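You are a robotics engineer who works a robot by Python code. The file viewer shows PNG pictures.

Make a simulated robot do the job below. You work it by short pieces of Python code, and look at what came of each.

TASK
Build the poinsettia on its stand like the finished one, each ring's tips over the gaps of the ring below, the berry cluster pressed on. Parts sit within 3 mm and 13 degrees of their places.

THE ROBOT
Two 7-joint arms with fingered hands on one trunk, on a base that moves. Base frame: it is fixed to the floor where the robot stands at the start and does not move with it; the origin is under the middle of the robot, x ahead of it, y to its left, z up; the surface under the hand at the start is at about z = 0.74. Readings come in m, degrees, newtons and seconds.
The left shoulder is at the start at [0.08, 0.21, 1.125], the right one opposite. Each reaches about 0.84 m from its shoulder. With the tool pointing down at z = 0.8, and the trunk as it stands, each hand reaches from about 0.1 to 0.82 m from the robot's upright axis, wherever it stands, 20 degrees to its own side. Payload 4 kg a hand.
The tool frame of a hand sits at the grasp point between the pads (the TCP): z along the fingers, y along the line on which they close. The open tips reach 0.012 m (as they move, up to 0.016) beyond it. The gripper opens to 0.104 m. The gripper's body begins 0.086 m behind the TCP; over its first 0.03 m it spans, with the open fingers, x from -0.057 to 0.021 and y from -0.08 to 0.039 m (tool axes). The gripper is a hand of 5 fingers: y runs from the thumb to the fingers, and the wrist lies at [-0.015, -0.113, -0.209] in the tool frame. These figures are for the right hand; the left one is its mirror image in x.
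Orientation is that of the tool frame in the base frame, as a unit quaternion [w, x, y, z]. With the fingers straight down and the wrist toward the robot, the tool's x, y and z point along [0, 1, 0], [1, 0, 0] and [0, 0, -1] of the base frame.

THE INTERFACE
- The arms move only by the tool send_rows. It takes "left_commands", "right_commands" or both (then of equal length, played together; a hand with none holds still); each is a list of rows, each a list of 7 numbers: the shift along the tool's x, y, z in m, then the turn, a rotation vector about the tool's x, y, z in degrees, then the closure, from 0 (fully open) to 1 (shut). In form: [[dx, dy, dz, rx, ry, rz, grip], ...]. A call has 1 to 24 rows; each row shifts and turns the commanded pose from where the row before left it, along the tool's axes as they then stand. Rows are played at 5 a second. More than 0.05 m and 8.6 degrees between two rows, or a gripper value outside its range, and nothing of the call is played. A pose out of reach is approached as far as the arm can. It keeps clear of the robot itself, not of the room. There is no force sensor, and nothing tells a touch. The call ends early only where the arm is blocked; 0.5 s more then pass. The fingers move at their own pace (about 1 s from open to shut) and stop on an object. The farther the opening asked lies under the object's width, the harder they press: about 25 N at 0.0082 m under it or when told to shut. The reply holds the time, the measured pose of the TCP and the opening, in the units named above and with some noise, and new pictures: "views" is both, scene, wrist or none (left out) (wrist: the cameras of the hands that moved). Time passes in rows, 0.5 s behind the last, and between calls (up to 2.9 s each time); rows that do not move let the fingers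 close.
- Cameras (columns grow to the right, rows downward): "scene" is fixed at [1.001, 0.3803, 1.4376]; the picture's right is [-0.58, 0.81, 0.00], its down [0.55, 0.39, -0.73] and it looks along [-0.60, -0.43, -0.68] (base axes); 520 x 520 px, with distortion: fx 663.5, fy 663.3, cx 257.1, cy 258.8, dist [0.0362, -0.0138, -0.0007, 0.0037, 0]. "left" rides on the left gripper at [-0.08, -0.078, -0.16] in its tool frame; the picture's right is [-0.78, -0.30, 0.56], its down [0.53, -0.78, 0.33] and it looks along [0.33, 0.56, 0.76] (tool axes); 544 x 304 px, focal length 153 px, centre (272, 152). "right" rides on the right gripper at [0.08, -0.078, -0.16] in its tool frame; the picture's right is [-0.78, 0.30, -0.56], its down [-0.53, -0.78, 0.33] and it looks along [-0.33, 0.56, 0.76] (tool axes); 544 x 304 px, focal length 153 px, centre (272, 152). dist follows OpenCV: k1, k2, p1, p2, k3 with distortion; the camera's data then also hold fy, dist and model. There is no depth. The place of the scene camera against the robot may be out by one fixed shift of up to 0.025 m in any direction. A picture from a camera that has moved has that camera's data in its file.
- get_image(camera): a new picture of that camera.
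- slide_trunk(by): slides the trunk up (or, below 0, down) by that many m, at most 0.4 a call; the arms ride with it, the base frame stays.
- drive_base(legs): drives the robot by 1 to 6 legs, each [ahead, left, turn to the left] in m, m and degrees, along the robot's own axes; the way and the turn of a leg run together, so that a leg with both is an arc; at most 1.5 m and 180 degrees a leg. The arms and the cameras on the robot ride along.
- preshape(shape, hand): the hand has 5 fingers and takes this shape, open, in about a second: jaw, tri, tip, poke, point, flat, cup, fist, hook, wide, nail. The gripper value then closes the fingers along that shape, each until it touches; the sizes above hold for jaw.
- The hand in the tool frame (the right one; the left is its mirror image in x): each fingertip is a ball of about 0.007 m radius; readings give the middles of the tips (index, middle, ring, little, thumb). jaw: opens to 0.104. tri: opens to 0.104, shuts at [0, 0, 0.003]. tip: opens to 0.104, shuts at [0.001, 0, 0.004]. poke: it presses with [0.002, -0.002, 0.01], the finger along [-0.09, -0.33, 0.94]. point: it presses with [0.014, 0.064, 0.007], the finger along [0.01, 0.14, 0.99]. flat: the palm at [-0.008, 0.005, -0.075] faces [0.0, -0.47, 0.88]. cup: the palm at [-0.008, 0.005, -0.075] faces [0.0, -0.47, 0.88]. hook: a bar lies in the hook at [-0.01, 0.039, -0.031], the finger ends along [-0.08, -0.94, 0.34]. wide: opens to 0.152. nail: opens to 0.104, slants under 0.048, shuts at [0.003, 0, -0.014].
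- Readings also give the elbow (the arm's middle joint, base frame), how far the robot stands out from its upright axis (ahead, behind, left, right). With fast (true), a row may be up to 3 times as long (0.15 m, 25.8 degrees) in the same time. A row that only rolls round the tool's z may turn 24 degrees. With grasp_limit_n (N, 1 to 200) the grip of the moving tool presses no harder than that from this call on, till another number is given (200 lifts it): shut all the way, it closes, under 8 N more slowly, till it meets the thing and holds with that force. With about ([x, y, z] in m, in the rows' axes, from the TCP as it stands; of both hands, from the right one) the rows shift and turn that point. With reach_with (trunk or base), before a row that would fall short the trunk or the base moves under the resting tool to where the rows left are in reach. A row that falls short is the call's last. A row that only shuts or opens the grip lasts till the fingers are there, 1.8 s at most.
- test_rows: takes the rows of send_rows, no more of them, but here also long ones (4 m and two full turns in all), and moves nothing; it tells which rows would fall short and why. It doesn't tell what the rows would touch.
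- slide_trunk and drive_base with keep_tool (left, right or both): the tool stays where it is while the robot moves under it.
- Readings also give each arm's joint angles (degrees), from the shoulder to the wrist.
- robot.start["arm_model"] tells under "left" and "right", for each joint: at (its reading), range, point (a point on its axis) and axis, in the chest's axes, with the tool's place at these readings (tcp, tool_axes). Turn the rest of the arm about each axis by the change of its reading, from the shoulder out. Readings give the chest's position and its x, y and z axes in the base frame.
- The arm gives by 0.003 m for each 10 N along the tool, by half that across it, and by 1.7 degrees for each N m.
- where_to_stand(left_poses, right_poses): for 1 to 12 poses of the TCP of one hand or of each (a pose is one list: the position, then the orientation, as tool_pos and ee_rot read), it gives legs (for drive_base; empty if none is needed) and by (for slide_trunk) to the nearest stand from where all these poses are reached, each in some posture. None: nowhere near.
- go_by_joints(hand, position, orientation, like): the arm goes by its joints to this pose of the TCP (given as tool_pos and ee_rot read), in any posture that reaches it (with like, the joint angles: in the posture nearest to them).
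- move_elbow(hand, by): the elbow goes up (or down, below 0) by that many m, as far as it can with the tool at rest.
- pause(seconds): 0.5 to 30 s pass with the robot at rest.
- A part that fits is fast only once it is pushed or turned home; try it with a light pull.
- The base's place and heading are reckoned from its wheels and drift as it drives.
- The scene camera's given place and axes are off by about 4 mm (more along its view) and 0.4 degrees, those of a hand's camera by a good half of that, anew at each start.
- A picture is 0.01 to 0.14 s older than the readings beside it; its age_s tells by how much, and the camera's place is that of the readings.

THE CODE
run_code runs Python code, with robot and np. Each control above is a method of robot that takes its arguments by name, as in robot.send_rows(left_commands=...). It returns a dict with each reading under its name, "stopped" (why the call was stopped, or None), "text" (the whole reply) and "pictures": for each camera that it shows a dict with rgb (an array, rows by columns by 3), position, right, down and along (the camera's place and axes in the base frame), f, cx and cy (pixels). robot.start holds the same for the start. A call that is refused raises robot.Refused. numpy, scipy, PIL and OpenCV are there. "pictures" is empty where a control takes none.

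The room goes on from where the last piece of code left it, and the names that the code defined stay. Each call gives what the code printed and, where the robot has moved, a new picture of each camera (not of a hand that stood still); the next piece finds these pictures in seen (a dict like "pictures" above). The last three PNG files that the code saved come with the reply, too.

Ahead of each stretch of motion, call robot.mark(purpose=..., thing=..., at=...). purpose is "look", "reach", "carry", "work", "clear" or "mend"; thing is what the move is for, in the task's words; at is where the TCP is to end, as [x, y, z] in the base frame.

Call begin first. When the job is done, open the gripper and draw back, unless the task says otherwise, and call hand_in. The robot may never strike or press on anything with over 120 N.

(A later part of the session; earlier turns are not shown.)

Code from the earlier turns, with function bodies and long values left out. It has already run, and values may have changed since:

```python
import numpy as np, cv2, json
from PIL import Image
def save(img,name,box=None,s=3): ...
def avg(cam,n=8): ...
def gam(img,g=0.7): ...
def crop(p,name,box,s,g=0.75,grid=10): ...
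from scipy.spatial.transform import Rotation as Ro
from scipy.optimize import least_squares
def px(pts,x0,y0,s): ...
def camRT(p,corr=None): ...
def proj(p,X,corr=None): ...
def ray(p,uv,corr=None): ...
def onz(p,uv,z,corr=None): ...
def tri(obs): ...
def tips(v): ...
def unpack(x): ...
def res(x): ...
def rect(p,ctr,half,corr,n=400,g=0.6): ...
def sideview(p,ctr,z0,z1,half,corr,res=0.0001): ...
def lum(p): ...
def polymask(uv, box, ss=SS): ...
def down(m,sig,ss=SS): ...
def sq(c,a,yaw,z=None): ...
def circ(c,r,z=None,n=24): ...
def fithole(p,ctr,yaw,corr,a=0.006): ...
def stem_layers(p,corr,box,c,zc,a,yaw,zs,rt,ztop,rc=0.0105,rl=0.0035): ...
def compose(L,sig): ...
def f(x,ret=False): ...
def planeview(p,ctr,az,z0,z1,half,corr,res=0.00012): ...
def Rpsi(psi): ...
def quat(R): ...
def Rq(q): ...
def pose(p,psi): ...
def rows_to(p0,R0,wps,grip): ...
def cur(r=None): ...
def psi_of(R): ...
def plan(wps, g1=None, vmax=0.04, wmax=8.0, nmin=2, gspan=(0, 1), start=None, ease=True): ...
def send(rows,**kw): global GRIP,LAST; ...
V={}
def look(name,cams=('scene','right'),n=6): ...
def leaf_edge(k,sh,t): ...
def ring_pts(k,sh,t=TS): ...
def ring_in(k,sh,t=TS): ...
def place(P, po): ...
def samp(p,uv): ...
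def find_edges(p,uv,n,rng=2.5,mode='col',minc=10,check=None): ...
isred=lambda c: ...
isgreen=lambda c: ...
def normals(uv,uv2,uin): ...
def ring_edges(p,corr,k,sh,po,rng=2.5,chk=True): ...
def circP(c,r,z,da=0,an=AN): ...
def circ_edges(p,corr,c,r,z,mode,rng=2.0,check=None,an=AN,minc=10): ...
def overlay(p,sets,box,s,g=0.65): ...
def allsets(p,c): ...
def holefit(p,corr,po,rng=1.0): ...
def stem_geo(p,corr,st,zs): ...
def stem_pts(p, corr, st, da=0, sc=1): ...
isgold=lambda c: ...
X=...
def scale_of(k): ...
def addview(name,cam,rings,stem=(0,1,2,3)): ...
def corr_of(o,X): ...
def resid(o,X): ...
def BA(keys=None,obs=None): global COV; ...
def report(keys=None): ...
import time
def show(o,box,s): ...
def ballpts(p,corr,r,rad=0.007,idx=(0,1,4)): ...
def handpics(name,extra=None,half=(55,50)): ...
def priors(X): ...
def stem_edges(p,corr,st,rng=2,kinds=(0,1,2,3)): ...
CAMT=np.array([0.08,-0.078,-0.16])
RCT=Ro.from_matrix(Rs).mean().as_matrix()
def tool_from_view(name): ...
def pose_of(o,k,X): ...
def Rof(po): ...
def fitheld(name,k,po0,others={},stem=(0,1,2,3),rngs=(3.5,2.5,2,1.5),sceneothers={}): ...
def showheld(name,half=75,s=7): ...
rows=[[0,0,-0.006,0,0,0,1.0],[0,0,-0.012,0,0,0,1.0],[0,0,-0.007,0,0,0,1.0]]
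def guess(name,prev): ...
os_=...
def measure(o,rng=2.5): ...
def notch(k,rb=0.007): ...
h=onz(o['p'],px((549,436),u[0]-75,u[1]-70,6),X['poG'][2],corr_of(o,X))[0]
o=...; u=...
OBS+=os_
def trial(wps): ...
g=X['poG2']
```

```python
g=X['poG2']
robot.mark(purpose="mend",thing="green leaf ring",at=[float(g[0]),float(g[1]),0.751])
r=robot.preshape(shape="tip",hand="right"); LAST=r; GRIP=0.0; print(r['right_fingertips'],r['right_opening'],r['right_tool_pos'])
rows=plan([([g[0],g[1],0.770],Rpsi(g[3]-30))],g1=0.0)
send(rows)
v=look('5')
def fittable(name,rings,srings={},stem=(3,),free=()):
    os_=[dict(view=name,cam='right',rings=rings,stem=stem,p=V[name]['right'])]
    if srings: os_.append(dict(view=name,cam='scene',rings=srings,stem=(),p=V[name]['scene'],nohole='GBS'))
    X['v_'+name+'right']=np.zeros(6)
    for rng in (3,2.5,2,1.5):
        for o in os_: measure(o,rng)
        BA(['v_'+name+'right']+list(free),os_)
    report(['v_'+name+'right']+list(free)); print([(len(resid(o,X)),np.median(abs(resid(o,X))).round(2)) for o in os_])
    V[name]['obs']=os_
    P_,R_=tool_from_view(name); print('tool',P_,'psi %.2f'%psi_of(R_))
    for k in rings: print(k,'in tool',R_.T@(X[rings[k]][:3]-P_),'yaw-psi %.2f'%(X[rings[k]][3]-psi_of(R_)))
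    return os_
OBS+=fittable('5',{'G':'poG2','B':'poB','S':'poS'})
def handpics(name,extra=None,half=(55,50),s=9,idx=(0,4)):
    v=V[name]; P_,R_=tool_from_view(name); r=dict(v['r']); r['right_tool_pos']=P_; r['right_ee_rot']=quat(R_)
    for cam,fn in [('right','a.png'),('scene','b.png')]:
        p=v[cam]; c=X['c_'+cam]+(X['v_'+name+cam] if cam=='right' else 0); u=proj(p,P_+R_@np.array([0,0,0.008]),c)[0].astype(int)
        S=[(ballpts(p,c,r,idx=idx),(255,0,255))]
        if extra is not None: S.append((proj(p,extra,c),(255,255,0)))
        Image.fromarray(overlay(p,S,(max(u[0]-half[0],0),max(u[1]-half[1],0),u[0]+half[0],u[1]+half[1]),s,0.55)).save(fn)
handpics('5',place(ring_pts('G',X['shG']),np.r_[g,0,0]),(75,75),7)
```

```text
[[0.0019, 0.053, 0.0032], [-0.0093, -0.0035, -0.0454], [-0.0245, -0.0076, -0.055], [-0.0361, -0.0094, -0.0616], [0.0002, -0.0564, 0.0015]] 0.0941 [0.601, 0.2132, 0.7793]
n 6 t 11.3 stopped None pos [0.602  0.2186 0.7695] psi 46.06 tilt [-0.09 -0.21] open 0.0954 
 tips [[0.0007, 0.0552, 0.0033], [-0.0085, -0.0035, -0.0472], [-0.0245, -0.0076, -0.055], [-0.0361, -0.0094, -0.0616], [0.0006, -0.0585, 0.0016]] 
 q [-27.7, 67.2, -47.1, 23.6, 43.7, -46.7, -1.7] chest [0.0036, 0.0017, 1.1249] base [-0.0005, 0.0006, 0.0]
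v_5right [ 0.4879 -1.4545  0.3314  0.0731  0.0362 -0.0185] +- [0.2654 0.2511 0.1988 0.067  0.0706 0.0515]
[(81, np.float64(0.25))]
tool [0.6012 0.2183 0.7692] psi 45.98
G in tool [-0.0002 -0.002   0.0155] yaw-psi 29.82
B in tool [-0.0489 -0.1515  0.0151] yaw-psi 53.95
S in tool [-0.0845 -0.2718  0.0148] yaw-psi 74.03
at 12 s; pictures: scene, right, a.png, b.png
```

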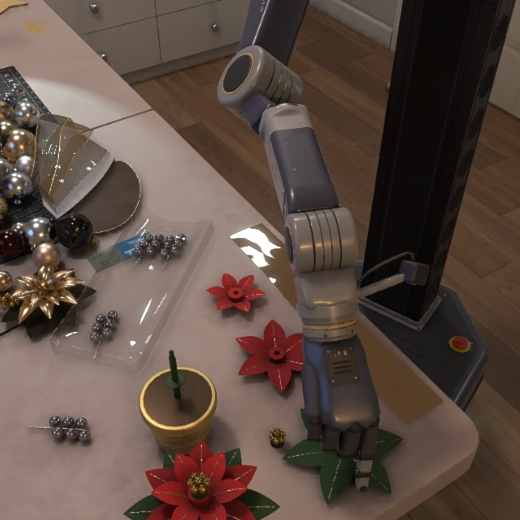

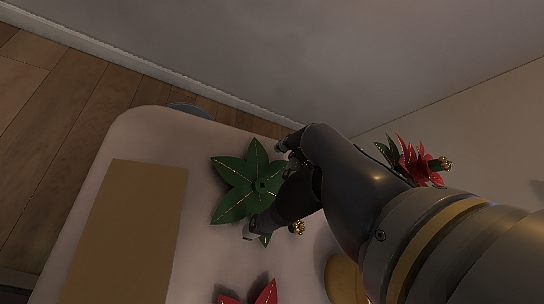

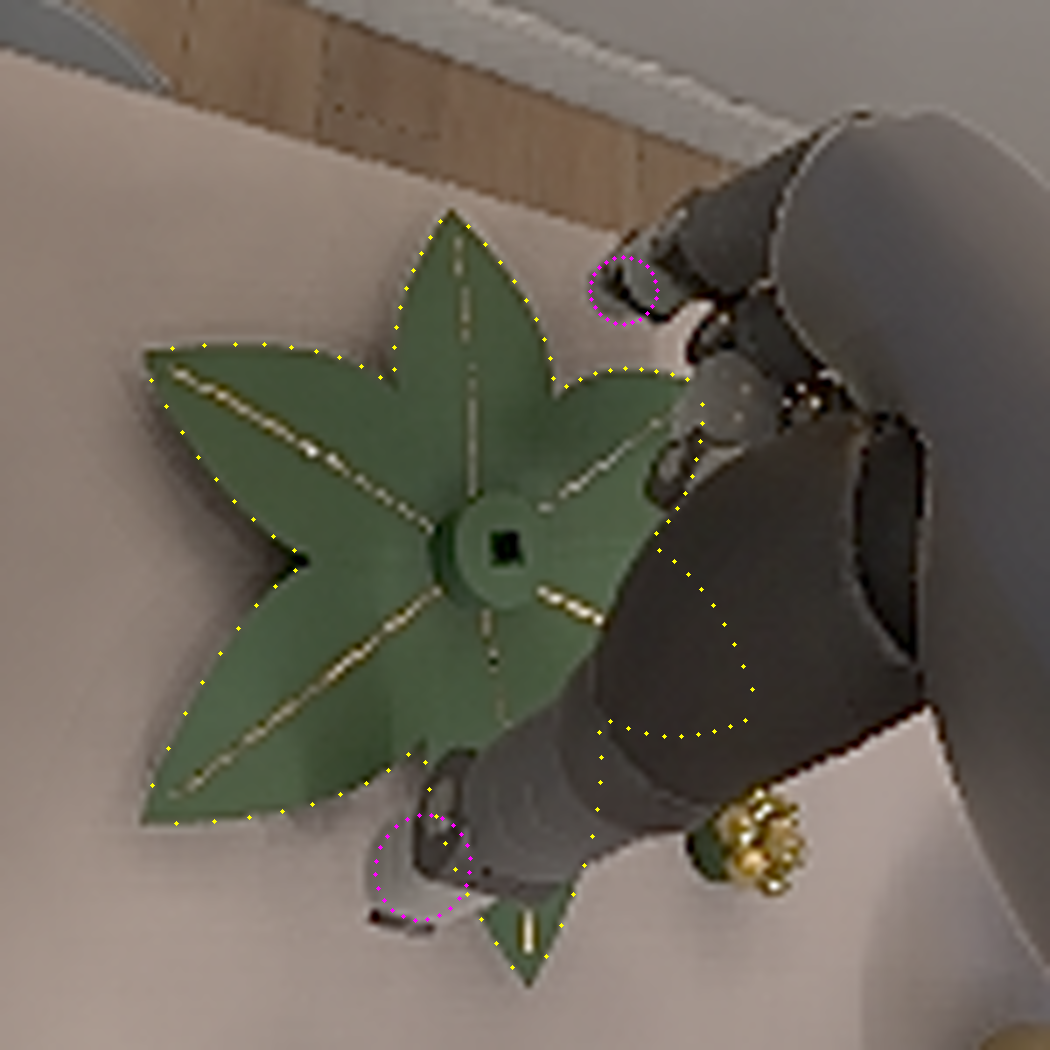

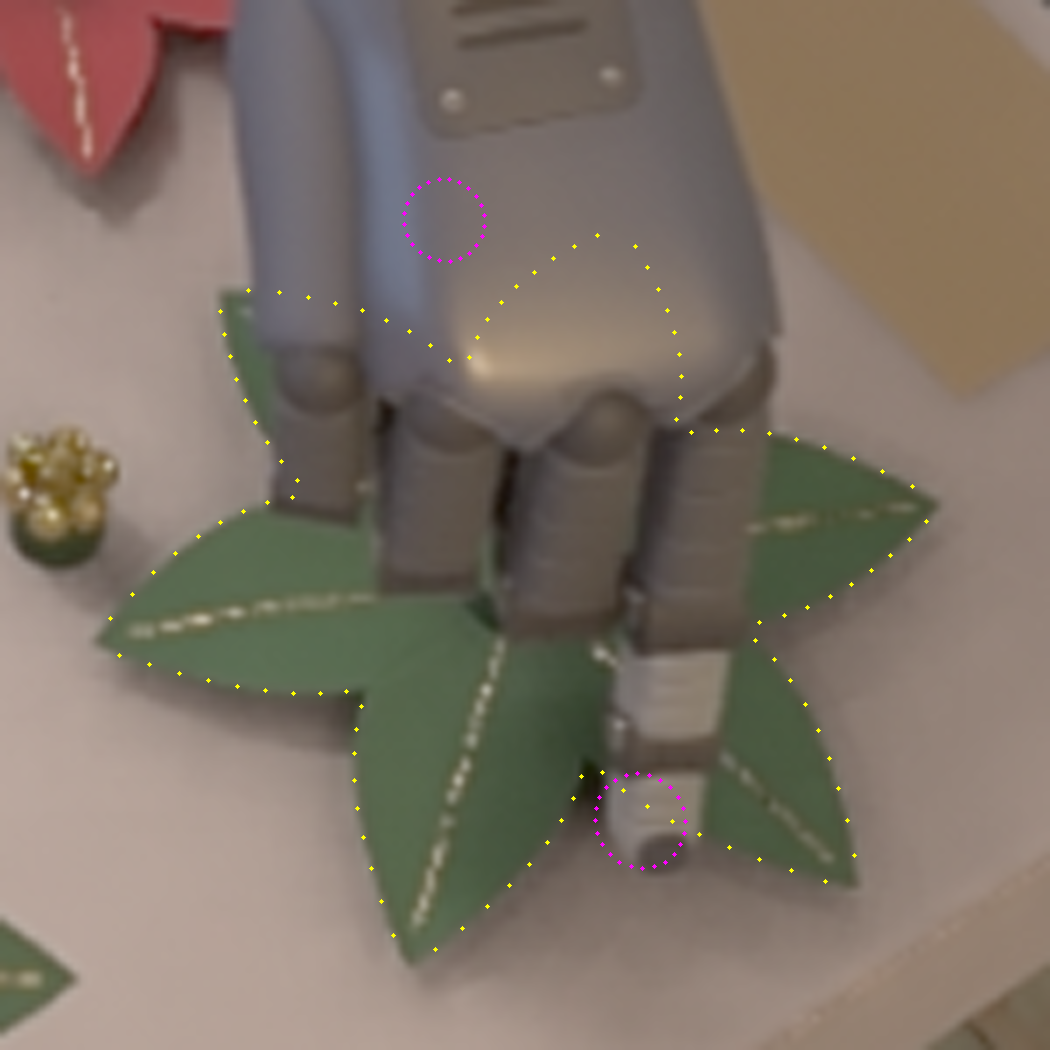

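```python
robot.mark(purpose="reach",thing="green leaf ring",at=[0.601,0.218,0.751])
rows=[[-0.0004,0,0.010,0,0,0,0.0],[-0.0002,0,0.007,0,0,0,0.0],[0,0,0.0022,0,0,0,0.0],[0,0,0,0,0,0,1.0]]
send(rows,grasp_limit_n=7)
v=look('6')
def fitheld(name,k,po0,others={},stem=(0,1,2,3),rngs=(3.5,2.5,2,1.5),sceneothers={},scenestem=()):
    key='hg'+name; X[key]=np.array(po0,float)
    os_=[dict(view=name,cam='right',rings={k:key,**others},stem=stem,p=V[name]['right']),dict(view=name,cam='scene',rings={k:key,**sceneothers},stem=scenestem,p=V[name]['scene'],nohole='GBS')]
    X['v_'+name+'right']=np.zeros(6)
    for rng in rngs:
        for o in os_: measure(o,rng)
        BA([key,'v_'+name+'right'],os_)
    V[name]['obs']=os_
    report([key,'v_'+name+'right'])
    for o in os_: print(o['cam'],len(resid(o,X)),'med',np.median(abs(resid(o,X))).round(2),'hole',o['H'].get(k),proj(o['p'],X[key][:3],corr_of(o,X))[0])
    P_,R_=tool_from_view(name); h=R_.T@(X[key][:3]-P_); ax=R_.T@Rof(X[key])[:,2]
    print('tool',P_,'psi %.2f'%psi_of(R_),'hub in tool',h,'axis in tool(deg)',np.degrees(ax[:2]),'yaw-psi %.2f'%(X[key][3]-psi_of(R_)))
    V[name]['hub']=h; V[name]['Rrel']=R_.T@Rof(X[key])
    return os_
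fitheld('6','G',np.r_[X['poG2'],0,0],{'B':'poB'},stem=()); showheld('6')
```

```text
n 4 t 15.1 stopped None pos [0.6017 0.2165 0.7509] psi 45.95 tilt [ 0.17 -0.19] open 0.0902 
 tips [[0.0012, 0.0469, 0.0058], [-0.0087, -0.0034, -0.0567], [-0.0251, -0.0071, -0.0642], [-0.0362, -0.0072, -0.0687], [0.0002, -0.0473, 0.0037]] 
 q [-28.6, 66.3, -46.4, 20.9, 44.1, -44.0, -3.3] chest [0.0035, 0.0016, 1.1249] base [-0.0005, 0.0006, 0.0]
hg6 [ 0.5995  0.2188  0.7537 76.5807 -0.6889 -0.004 ] +- [0.0001 0.0001 0.0002 0.07   0.1492 0.1671]
v_6right [ 0.7933 -0.8775 -0.1321  0.0405  0.0172 -0.0485] +- [0.2966 0.278  0.2517 0.071  0.0738 0.0702]
right 70 med 0.26 hole [268.3516 179.7518] [268.3749 179.5163]
scene 57 med 0.37 hole None [345.2033 445.1269]
tool [0.6011 0.217  0.7509] psi 45.88 hub in tool [ 0.0024  0.0002 -0.0029] axis in tool(deg) [0.3653 0.6761] yaw-psi 30.70
at 15 s; pictures: scene, right, a.png, b.png
```

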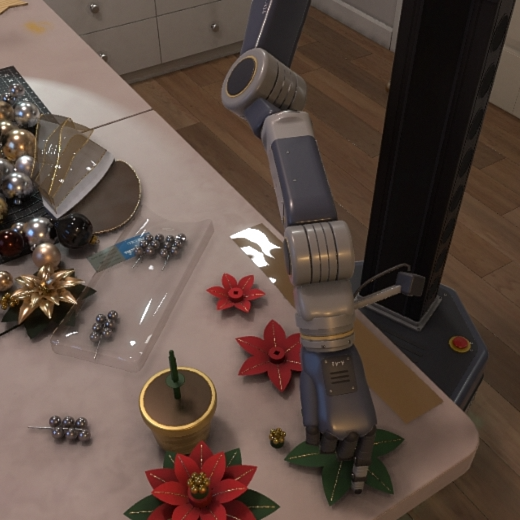

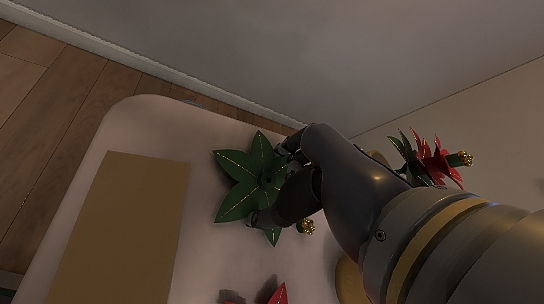

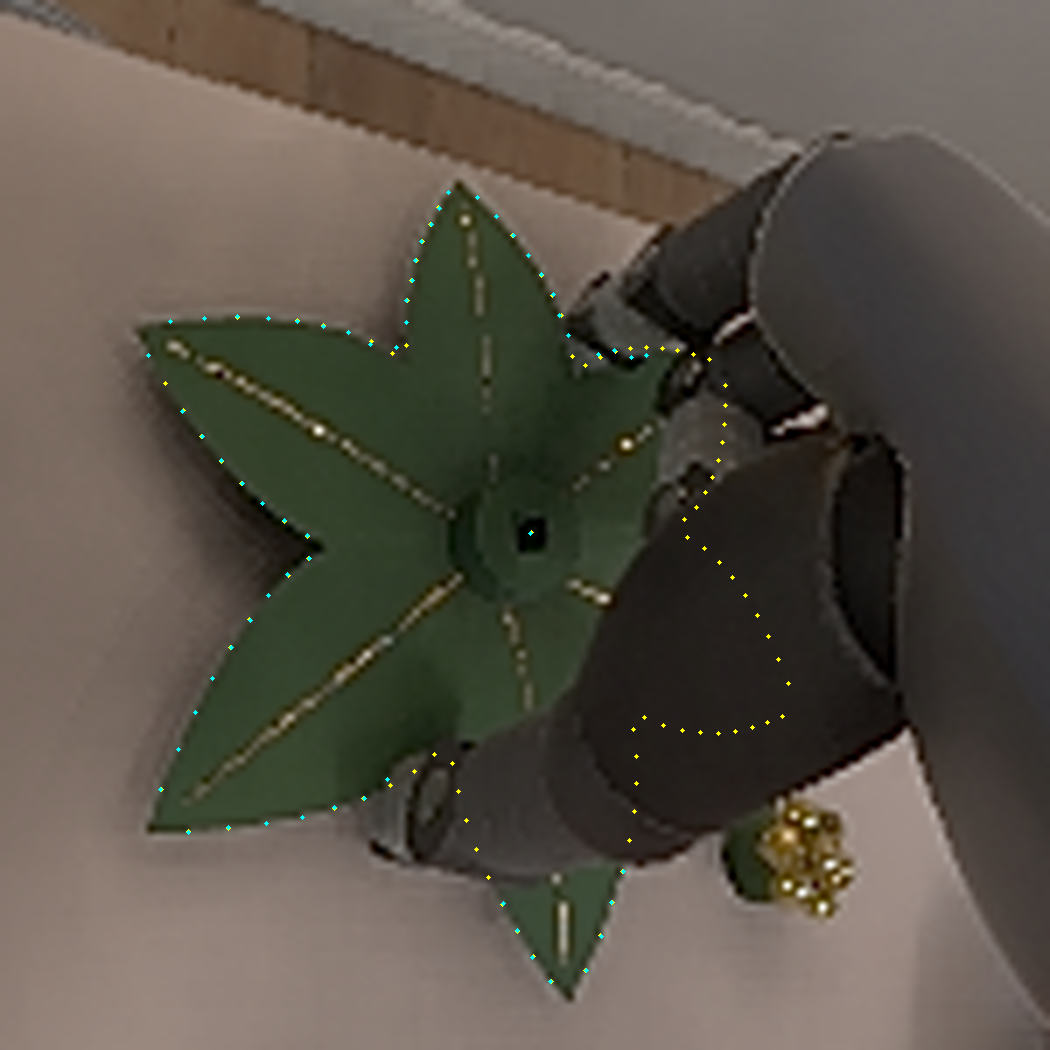

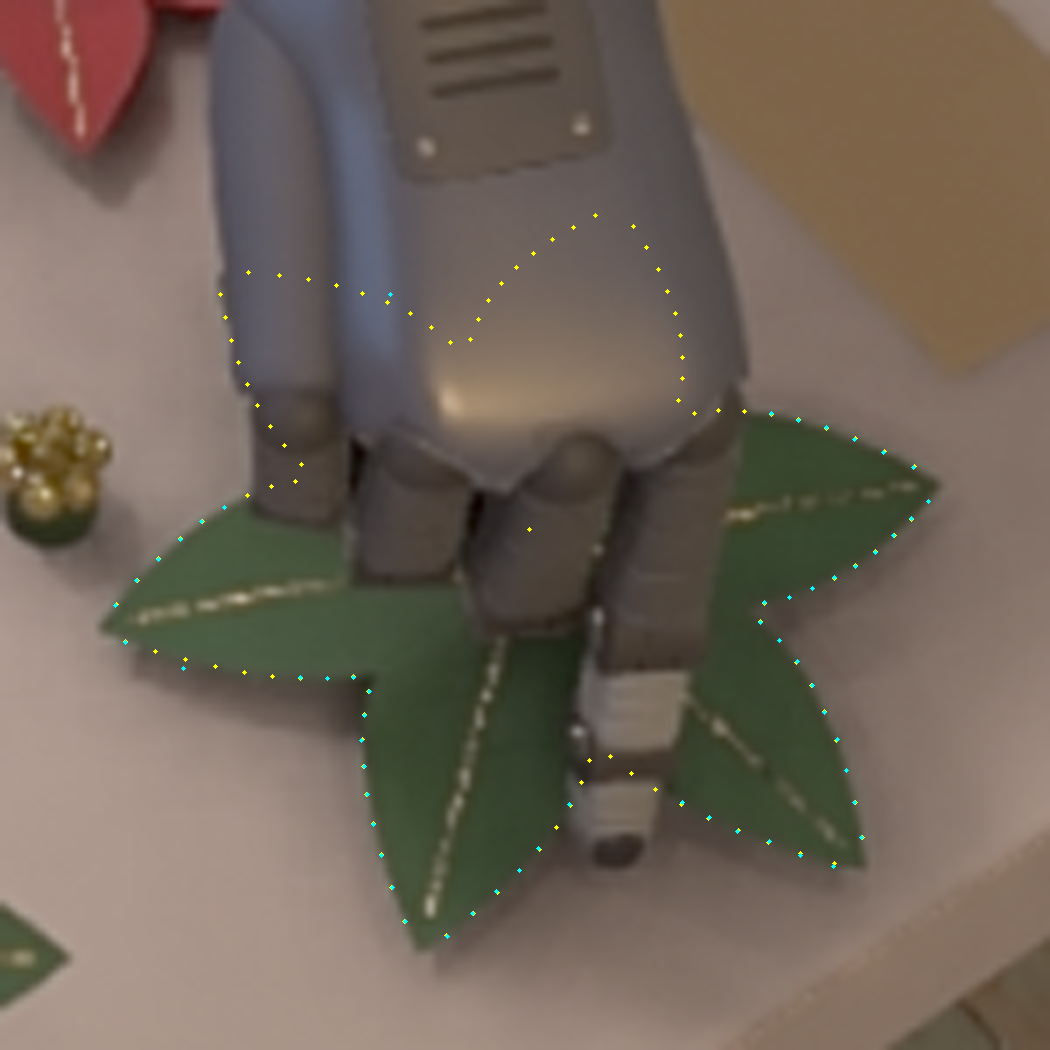

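```python
robot.mark(purpose="carry",thing="green leaf ring",at=[0.688,0.042,0.85])
rows=[[0,0,-0.006,0,0,0,1.0],[0,0,-0.012,0,0,0,1.0],[0,0,-0.010,0,0,0,1.0]]
send(rows)
v=look('7')
fitheld('7','G',guess('7','6'),{'B':'poB'},stem=()); showheld('7')
```

```text
n 3 t 16.0 stopped None pos [0.6016 0.2176 0.7777] psi 45.95 tilt [ 0.06 -0.15] open 0.0889 
 tips [[0.0012, 0.0469, 0.0058], [-0.0091, -0.0019, -0.0592], [-0.025, -0.0043, -0.0652], [-0.0373, -0.0049, -0.0697], [0.0006, -0.0461, 0.0042]] 
 q [-27.0, 67.4, -46.6, 25.4, 42.7, -48.4, -1.0] chest [0.0036, 0.0017, 1.1249] base [-0.0005, 0.0006, 0.0]
hg7 [ 0.6007  0.2201  0.7794 76.3145 -3.5209  1.2511] +- [0.0001 0.0001 0.0002 0.0627 0.1424 0.1614]
v_7right [ 0.9219 -0.9271 -0.3106  0.0625  0.0399 -0.0436] +- [0.299  0.2774 0.2431 0.0663 0.0719 0.0665]
right 81 med 0.29 hole [267.7593 178.9784] [267.877  179.0757]
scene 62 med 0.29 hole None [347.6175 434.2603]
tool [0.6015 0.2175 0.7783] psi 45.84 hub in tool [ 0.0023  0.0013 -0.0011] axis in tool(deg) [1.3415 3.603 ] yaw-psi 30.48
at 16 s; pictures: scene, right, a.png, b.png
```

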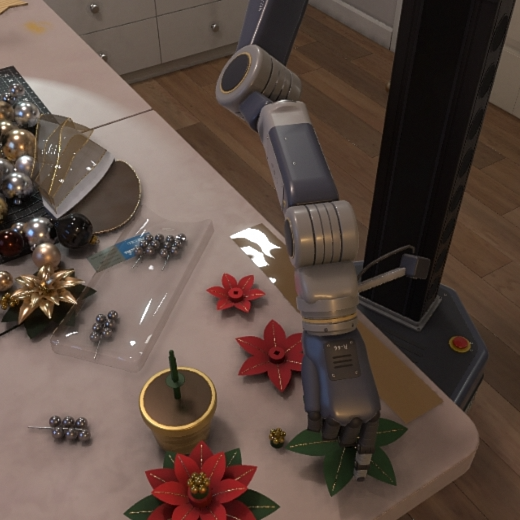

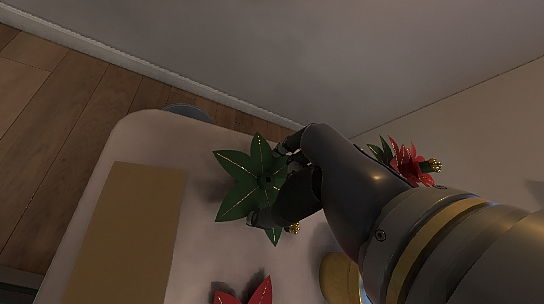

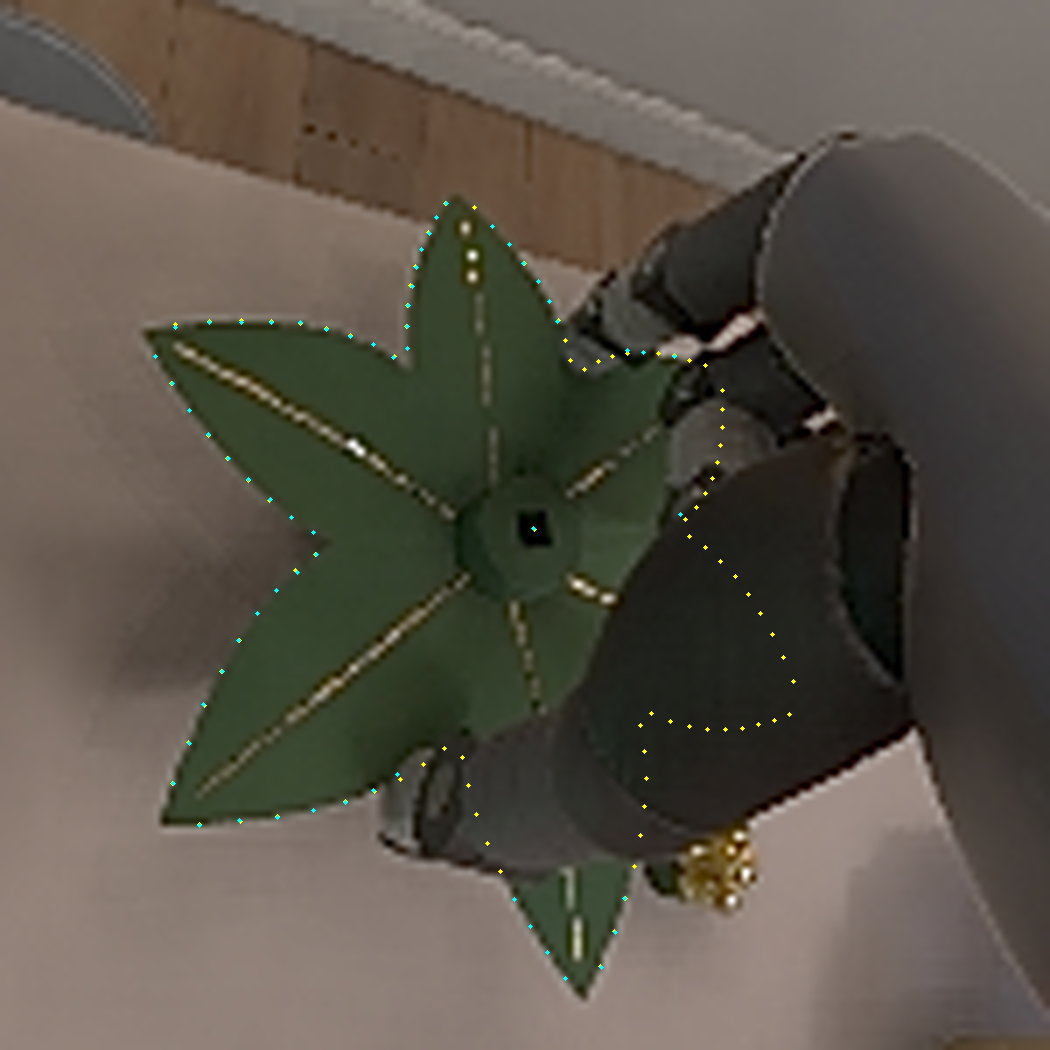

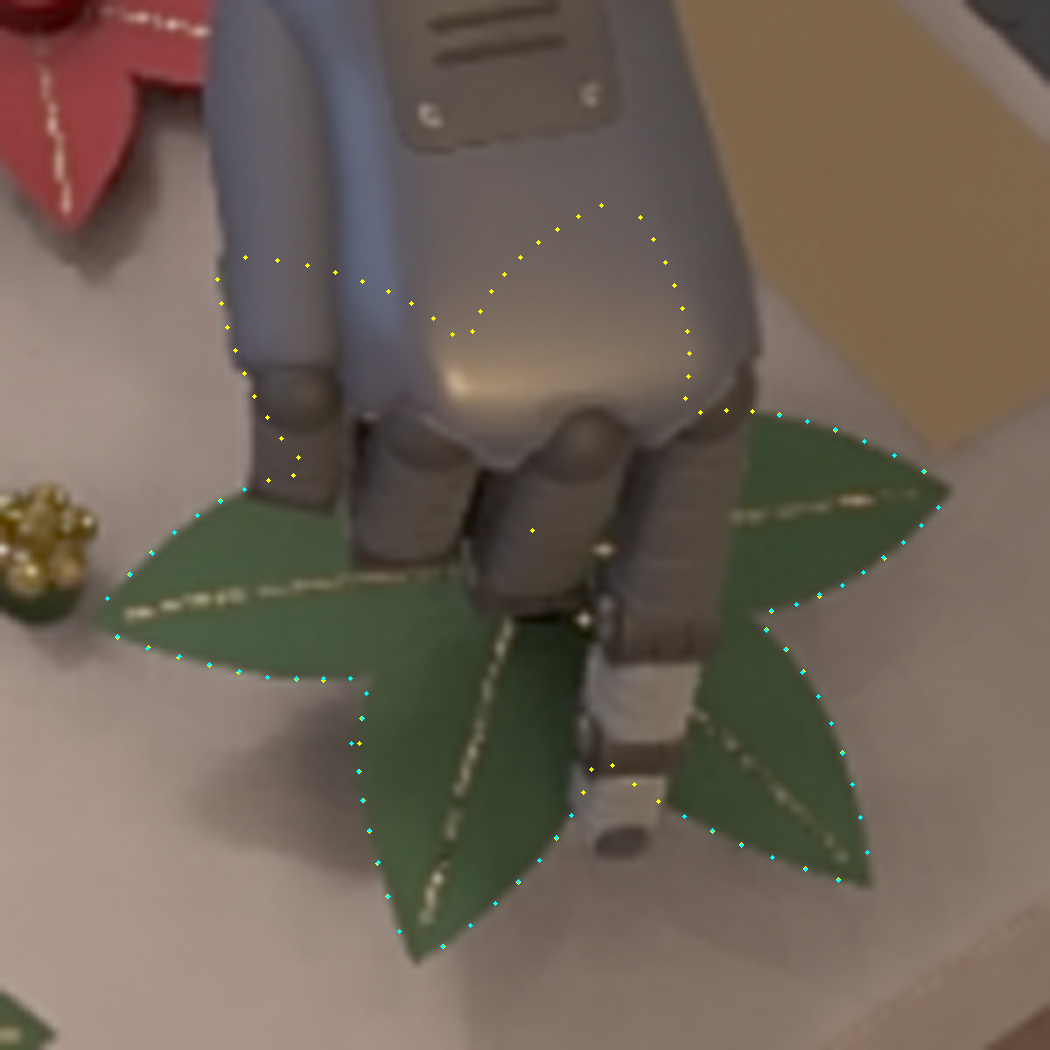

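```python
def toolfor(name,hubpos,yaw):
    Rt=Ro.from_euler('z',yaw,degrees=True).as_matrix()@V[name]['Rrel'].T
    return np.array(hubpos)-Rt@V[name]['hub'],Rt
st=X['st']; YAW=68.0
Pt,Rt=toolfor('7',[st[0],st[1],0.919],YAW); print(Pt,psi_of(Rt))
robot.mark(purpose="carry",thing="green leaf ring",at=[float(Pt[0]),float(Pt[1]),0.852])
R0=cur()[1]; sl=lambda a,b,f: Ro.from_rotvec(f*Ro.from_matrix(b@a.T).as_rotvec()).as_matrix()@a
rows=plan([([0.606,0.196,0.86],sl(R0,Rt,0.35)),([0.636,0.128,0.914],sl(R0,Rt,0.7)),(Pt,Rt)],vmax=0.028)
send(rows)
v=look('8')
fitheld('8','G',guess('8','7'),{'B':'poB'},stem=(3,)); showheld('8')
```

```text
[0.6885 0.0393 0.9178] 37.46911933994671
n 11 t 18.7 stopped None pos [0.6877 0.0351 0.9188] psi 37.50 tilt [ 3.08 -1.78] open 0.0889 
 tips [[0.0012, 0.0469, 0.0058], [-0.0091, -0.0019, -0.0592], [-0.025, -0.0043, -0.0652], [-0.0373, -0.0049, -0.0697], [0.0006, -0.0461, 0.0042]] 
 q [-1.4, 72.9, -42.5, 44.9, 47.9, -66.6, -6.1] chest [0.0034, 0.0012, 1.1233] base [-0.0005, 0.0006, 0.0]
hg8 [ 0.6872  0.0382  0.9188 67.8939 -0.104   0.0539] +- [0.0001 0.0001 0.0002 0.0587 0.0952 0.1109]
v_8right [-0.8713  0.3015  0.6983  0.0602  0.031   0.0794] +- [0.2182 0.3221 0.2628 0.0543 0.0483 0.0367]
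right 184 med 0.31 hole [267.8387 179.1273] [267.889 178.98 ]
scene 76 med 0.49 hole None [166.2536 331.2837]
tool [0.6874 0.0356 0.9179] psi 37.36 hub in tool [ 0.0022  0.0015 -0.0008] axis in tool(deg) [1.5131 3.5559] yaw-psi 30.53
at 19 s; pictures: scene, right, a.png, b.png
```

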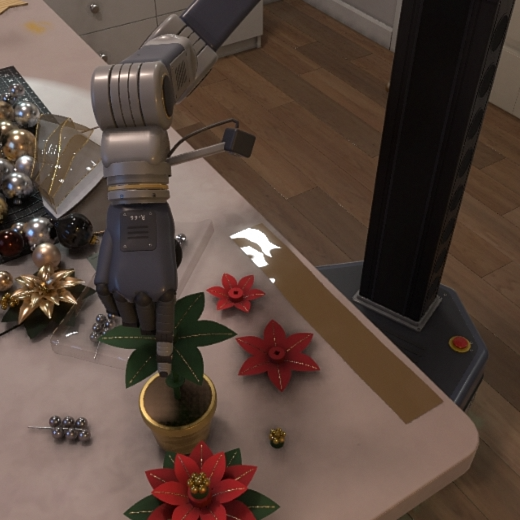

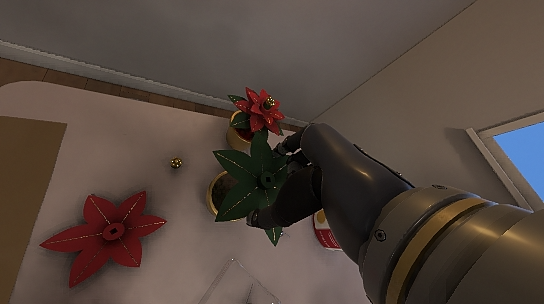

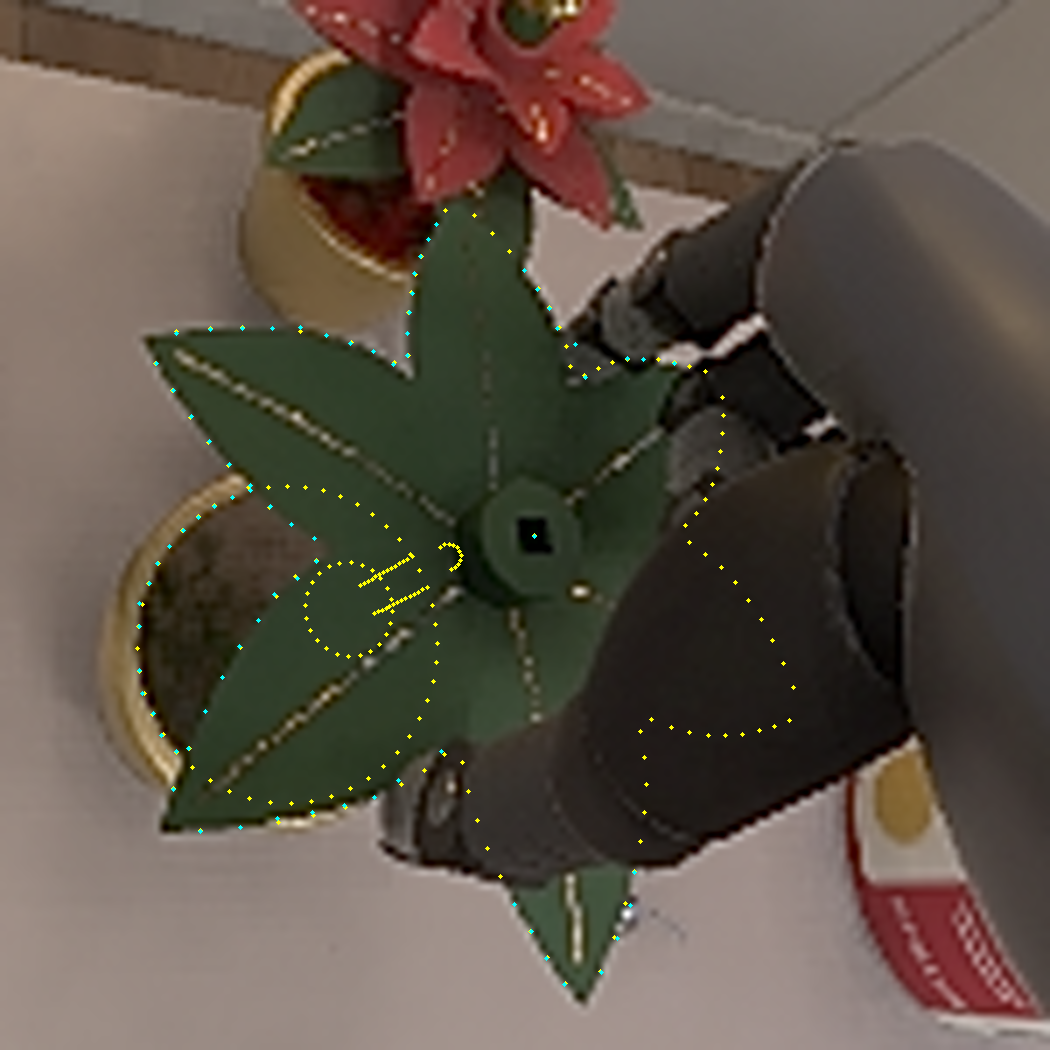

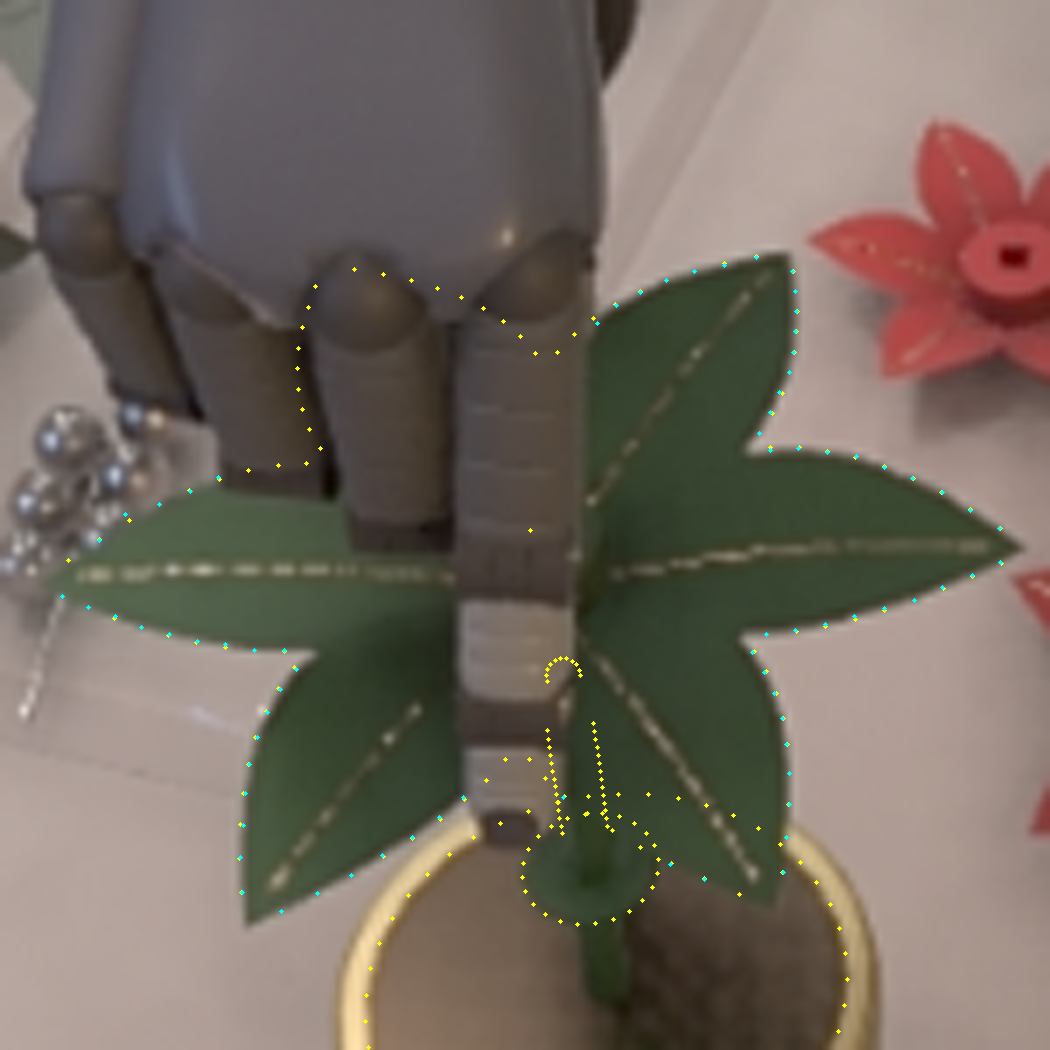

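```python
OBS+=V['6']['obs']+V['7']['obs']+V['8']['obs']
t0=time.time()
keys=[k for k in X if k not in('hg3','v_3right')]
print(BA(keys),time.time()-t0)
report([k for k in keys if k[0]!='v'])
print('offset ring-stem',(X['hg8'][:2]-X['st'][:2])*1e3)
for n in '012456 78'.replace(' ',''): print(n,tool_from_view(n)[0],cur(V[n]['r'])[0],((tool_from_view(n)[0]-cur(V[n]['r'])[0])*1e3).round(1))
r=robot.test_rows(right_commands=[[0,0,0,0,0,0,GRIP]]); print(r['text'])
P_,R_=cur(); print(P_+np.array(LAST['right_fingertips'])@R_.T)
```

```text
0.5689047710781345 16.74360418319702
c_scene [-2.879  -4.6777 -8.9971 -0.2097  0.0771  0.2336] +- [1.4814 1.2577 1.5444 0.0469 0.0863 0.075 ]
c_right [ 1.7895 -0.7715  0.2141  0.1431 -0.2272  0.0079] +- [0.9469 0.8142 1.0426 0.0842 0.0639 0.0858]
c_left [ 1.2231  0.6256  0.5123 -0.1521  0.1247  0.1287] +- [1.0733 1.2365 1.1493 0.1361 0.1146 0.1271]
b_scene [-0.0373] +- [0.0428]
b_right [-0.02] +- [0.0392]
b_left [-0.1118] +- [0.0341]
st [ 0.6891  0.0406  0.8394  0.0486  0.0056 69.5425  0.0026  0.0109  0.0397 -0.0322] +- [0.0009 0.0009 0.0013 0.0003 0.0001 2.5699 0.0001 0.0001 0.0001 0.0002]
shG [ 0.0745  0.0361 -0.0128 -0.005  -0.0084  0.0128 -0.0086] +- [0.0002 0.0007 0.0018 0.0012 0.0002 0.0005 0.0005]
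poG [ 0.6022  0.213   0.753  79.9862] +- [0.0008 0.0008 0.0013 0.1097]
shB [ 0.0624  0.0278 -0.0084 -0.0041 -0.0023  0.0062 -0.0062] +- [0.0002 0.001  0.0026 0.0018 0.0002 0.0009 0.0009]
poB [ 0.532   0.0741  0.7531 99.9623] +- [0.0008 0.0008 0.0013 0.1091]
shS [ 0.0443  0.0216 -0.0071 -0.0035  0.0011  0.0036 -0.0073] +- [0.0003 0.0015 0.0041 0.0028 0.0003 0.0013 0.0012]
poS [  0.474   -0.0374   0.753  120.0313] +- [0.0008 0.0008 0.0014 0.1209]
poG2 [ 0.6009  0.2157  0.7531 75.8272] +- [0.0008 0.0008 0.0013 0.1117]
hg6 [ 0.6005  0.2178  0.7533 76.5949 -0.7207 -0.0097] +- [0.0008 0.0008 0.0014 0.1258 0.1549 0.1746]
hg7 [ 0.6016  0.2191  0.7789 76.3403 -3.5626  1.2526] +- [0.0008 0.0008 0.0013 0.122  0.1487 0.1705]
hg8 [ 0.6883  0.0371  0.9187 67.9368 -0.1679  0.0449] +- [0.0009 0.0009 0.0013 0.1205 0.1038 0.1197]
offset ring-stem [-0.8687 -3.514 ]
0 [ 0.5484 -0.1974  1.062 ] [ 0.5491 -0.1977  1.0631] [-0.7  0.3 -1.1]
1 [ 0.583  -0.0085  0.9359] [ 0.5846 -0.0088  0.9364] [-1.6  0.3 -0.5]
2 [0.5983 0.2142 0.7835] [0.6011 0.2145 0.7846] [-2.8 -0.3 -1.1]
4 [0.6009 0.2136 0.7792] [0.6006 0.213  0.779 ] [0.3 0.6 0.2]
5 [0.6007 0.2175 0.7688] [0.602  0.2186 0.7695] [-1.3 -1.1 -0.7]
6 [0.6006 0.2163 0.7505] [0.6017 0.2165 0.7509] [-1.1 -0.2 -0.4]
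7 [0.601  0.2168 0.778 ] [0.6016 0.2176 0.7777] [-0.6 -0.8  0.3]
8 [0.687  0.035  0.9179] [0.6877 0.0351 0.9188] [-0.7 -0.1 -0.9]
every row is in reach
right fingertips at the last pose, as now bent (base frame): [[0.726, 0.068, 0.916], [0.691, 0.026, 0.977], [0.699, 0.012, 0.983], [0.705, 0.002, 0.987], [0.653, 0.01, 0.912]]
[[ 0.7243  0.0649  0.9157]
 [ 0.6899  0.0236  0.9776]
 [ 0.6975  0.0092  0.983 ]
 [ 0.7044 -0.0012  0.9872]
 [ 0.6509  0.0078  0.912 ]]
at 19 s; pictures: scene
```

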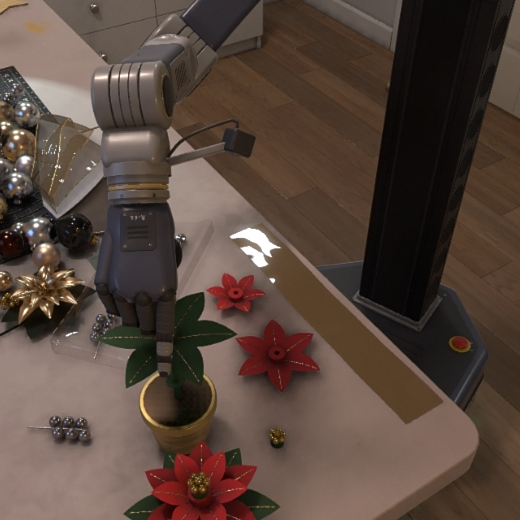

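```python
v=look('8b')
fitheld('8b','G',X['hg8'],{'B':'poB'},stem=(3,),rngs=(2,1.5))
print('offset ring-stem',(X['hg8b'][:2]-X['st'][:2])*1e3, V['8b']['right']['position'],V['8']['right']['position'])
```

```text
hg8b [ 0.6883  0.0371  0.9187 67.9438 -0.1718  0.0323] +- [0.0001 0.0001 0.0002 0.0574 0.0946 0.108 ]
v_8bright [-0.7626  0.7471  0.4644  0.0014  0.0108  0.0675] +- [0.2169 0.3217 0.2621 0.0541 0.0481 0.0365]
right 187 med 0.29 hole [267.8323 179.1243] [267.8438 178.9768]
scene 76 med 0.41 hole None [166.2743 331.3379]
tool [0.687  0.035  0.9179] psi 37.35 hub in tool [ 0.001   0.0023 -0.0006] axis in tool(deg) [1.5727 3.5191] yaw-psi 30.60
offset ring-stem [-0.868  -3.5102] [0.5719 0.0425 1.076 ] [0.5719 0.0425 1.076 ]
at 19 s; pictures: none, as the robot has not moved
```

```python
def nudge(d,drot=(0,0,0),n=2,about=None,w=None,**kw):
    # d: base-frame shift, drot: base-frame rotation (deg) about the point 'about' (tool frame)
    p0,R0=cur(); a=np.zeros(3) if about is None else np.array(about); pts=[]
    w=np.array(w if w is not None else np.ones(n),float); fr=np.cumsum(w)/w.sum()
    for f_ in fr:
        R=Ro.from_rotvec(np.radians(drot)*f_).as_matrix()@R0
        pts.append((p0+R0@a+np.array(d)*f_-R@a,R))
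    return rows_to(p0,R0,pts,GRIP)
def cmdpose():
    r=robot.test_rows(right_commands=[[0,0,0,0,0,0,GRIP]]); T=np.array(r['right fingertips at the last pose, as now bent (base frame)'])
    P_,R_=cur(); return (T-np.array(LAST['right_fingertips'])@R_.T).mean(0)
def status(name,k,prev,others,stem=(3,)):
    look(name); fitheld(name,k,guess(name,prev),others,stem=stem,rngs=(3,2,1.5))
    h=X['hg'+name]; bot=h[:3]-0.014*Rof(h)[:,2]
    print('>> top-stem mm',((h[:2]-X['st'][:2])*1e3).round(2),'bottom-stem',((bot[:2]-X['st'][:2])*1e3).round(2),'bottom z %.4f'%bot[2],'cmd-tool',((cmdpose()-tool_from_view(name)[0])*1e3).round(1))
print((cmdpose()-tool_from_view('8')[0])*1e3)
send(nudge([0.0004,0.0022,-0.008],w=[1,1,0.5]))
status('9','G','8b',{'B':'poB'})
```

```text
[2.056  2.8898 0.8243]
n 3 t 19.8 stopped None pos [0.6896 0.0383 0.9097] psi 37.50 tilt [ 3.08 -1.78] open 0.0889 
 tips [[0.0012, 0.0469, 0.0058], [-0.0091, -0.0019, -0.0592], [-0.025, -0.0043, -0.0652], [-0.0373, -0.0049, -0.0697], [0.0006, -0.0461, 0.0042]] 
 q [-2.1, 72.3, -42.5, 43.9, 47.6, -65.4, -6.4] chest [0.0034, 0.0012, 1.1233] base [-0.0005, 0.0006, 0.0]
hg9 [ 0.6897  0.0407  0.9097 67.8316 -0.2452  0.2187] +- [0.0001 0.0001 0.0002 0.0567 0.0961 0.1099]
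v_9right [-1.128   0.1677  0.5629 -0.0045  0.0005  0.066 ] +- [0.2172 0.3148 0.2609 0.054  0.0492 0.0368]
right 184 med 0.33 hole [267.8174 179.1036] [267.8545 179.0237]
scene 76 med 0.53 hole None [168.7282 339.2489]
tool [0.6887 0.0386 0.9087] psi 37.31 hub in tool [ 0.0011  0.0022 -0.0009] axis in tool(deg) [1.5022 3.6091] yaw-psi 30.52
>> top-stem mm [0.58 0.05] bottom-stem [ 0.53 -0.01] bottom z 0.8957 cmd-tool [1.  1.7 2. ]
at 20 s; pictures: scene, right
```

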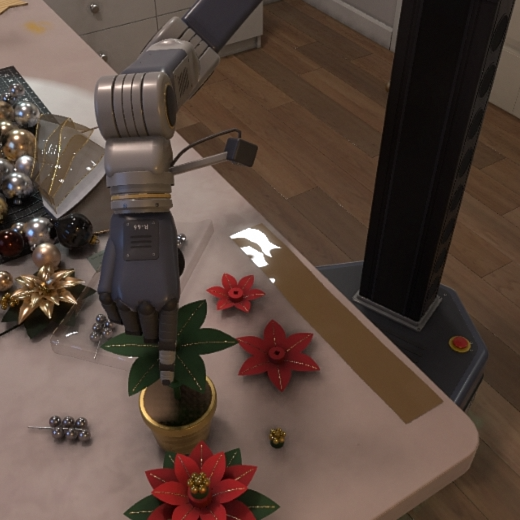

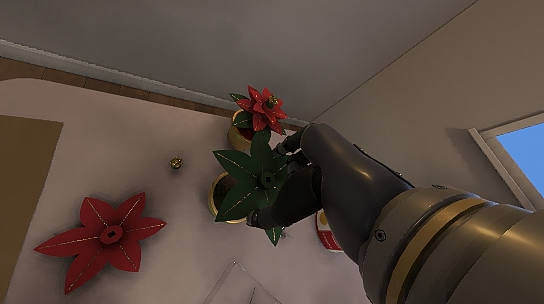

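```python
send(nudge([-0.0008,-0.0004,-0.012],w=[1,1,1,0.7]))
status('10','G','9',{'B':'poB'})
```

```text
n 4 t 21.3 stopped None pos [0.6885 0.0395 0.8981] psi 37.45 tilt [ 3.14 -1.93] open 0.0862 
 tips [[0.0, 0.0458, 0.0058], [-0.0091, -0.0019, -0.0592], [-0.025, -0.0043, -0.0652], [-0.0373, -0.0049, -0.0697], [0.0002, -0.0472, 0.0022]] 
 q [-2.0, 70.9, -42.7, 44.3, 47.1, -64.4, -6.4] chest [0.0035, 0.0012, 1.1233] base [-0.0005, 0.0006, 0.0]
hg10 [ 0.688   0.0409  0.8988 67.4778 -1.443  -0.3959] +- [0.0001 0.0001 0.0002 0.059  0.0924 0.1121]
v_10right [-0.1852 -0.4618  0.648   0.0195 -0.0227  0.1039] +- [0.2164 0.3074 0.2531 0.0538 0.0499 0.0378]
right 182 med 0.29 hole [267.9802 179.7501] [267.8831 179.4729]
scene 78 med 0.39 hole None [170.9386 344.9518]
tool [0.6872 0.0393 0.8978] psi 37.34 hub in tool [ 0.0008  0.0017 -0.0009] axis in tool(deg) [2.6794 3.9515] yaw-psi 30.13
>> top-stem mm [-1.19  0.28] bottom-stem [-1.09 -0.07] bottom z 0.8849 cmd-tool [1.8 0.9 0.7]
at 21 s; pictures: scene, right
```

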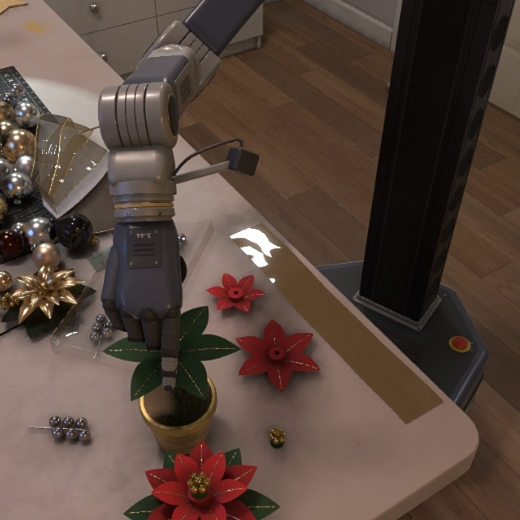

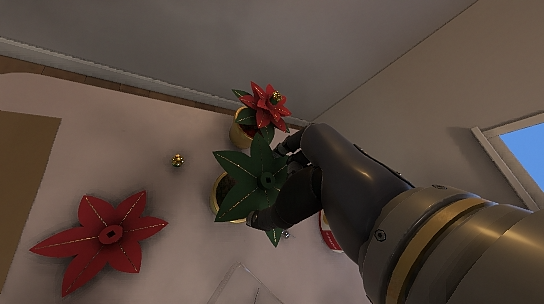

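```python
def potshift(name,ref='0'):
    out=[]
    E={}
    for nm in (ref,name):
        i,uv,n=stem_edges(V[nm]['scene'],X['c_scene'],X['st'],2,(3,)); E[nm]={a:(b,c) for a,b,c in zip(i,uv,n)}
    ids=sorted(set(E[ref])&set(E[name])); p=V[name]['scene']
    P3=stem_pts(p,X['c_scene'],X['st'])[ids]; u0=proj(p,P3,X['c_scene'])
    J=np.stack([(proj(p,P3+1e-3*e,X['c_scene'])-u0) for e in np.eye(3)[:2]],-1)
    N=np.array([E[ref][i][1] for i in ids]); d=np.array([(E[name][i][0]-E[ref][i][0])@E[ref][i][1] for i in ids]); A=np.einsum('ij,ijk->ik',N,J)
    s=least_squares(lambda x:A@x-d,[0,0],loss='cauchy',f_scale=0.1); return s.x,len(ids)
for nm in ['1','8','9','10']: print(nm,potshift(nm))
showheld('10',60,8)
```

```text
1 (array([-0.0074, -0.0044]), 47)
8 (array([0.0618, 0.0625]), 38)
9 (array([0.1284, 0.1342]), 30)
10 (array([-0.1521,  0.1009]), 29)
at 21 s; pictures: a.png, b.png
```

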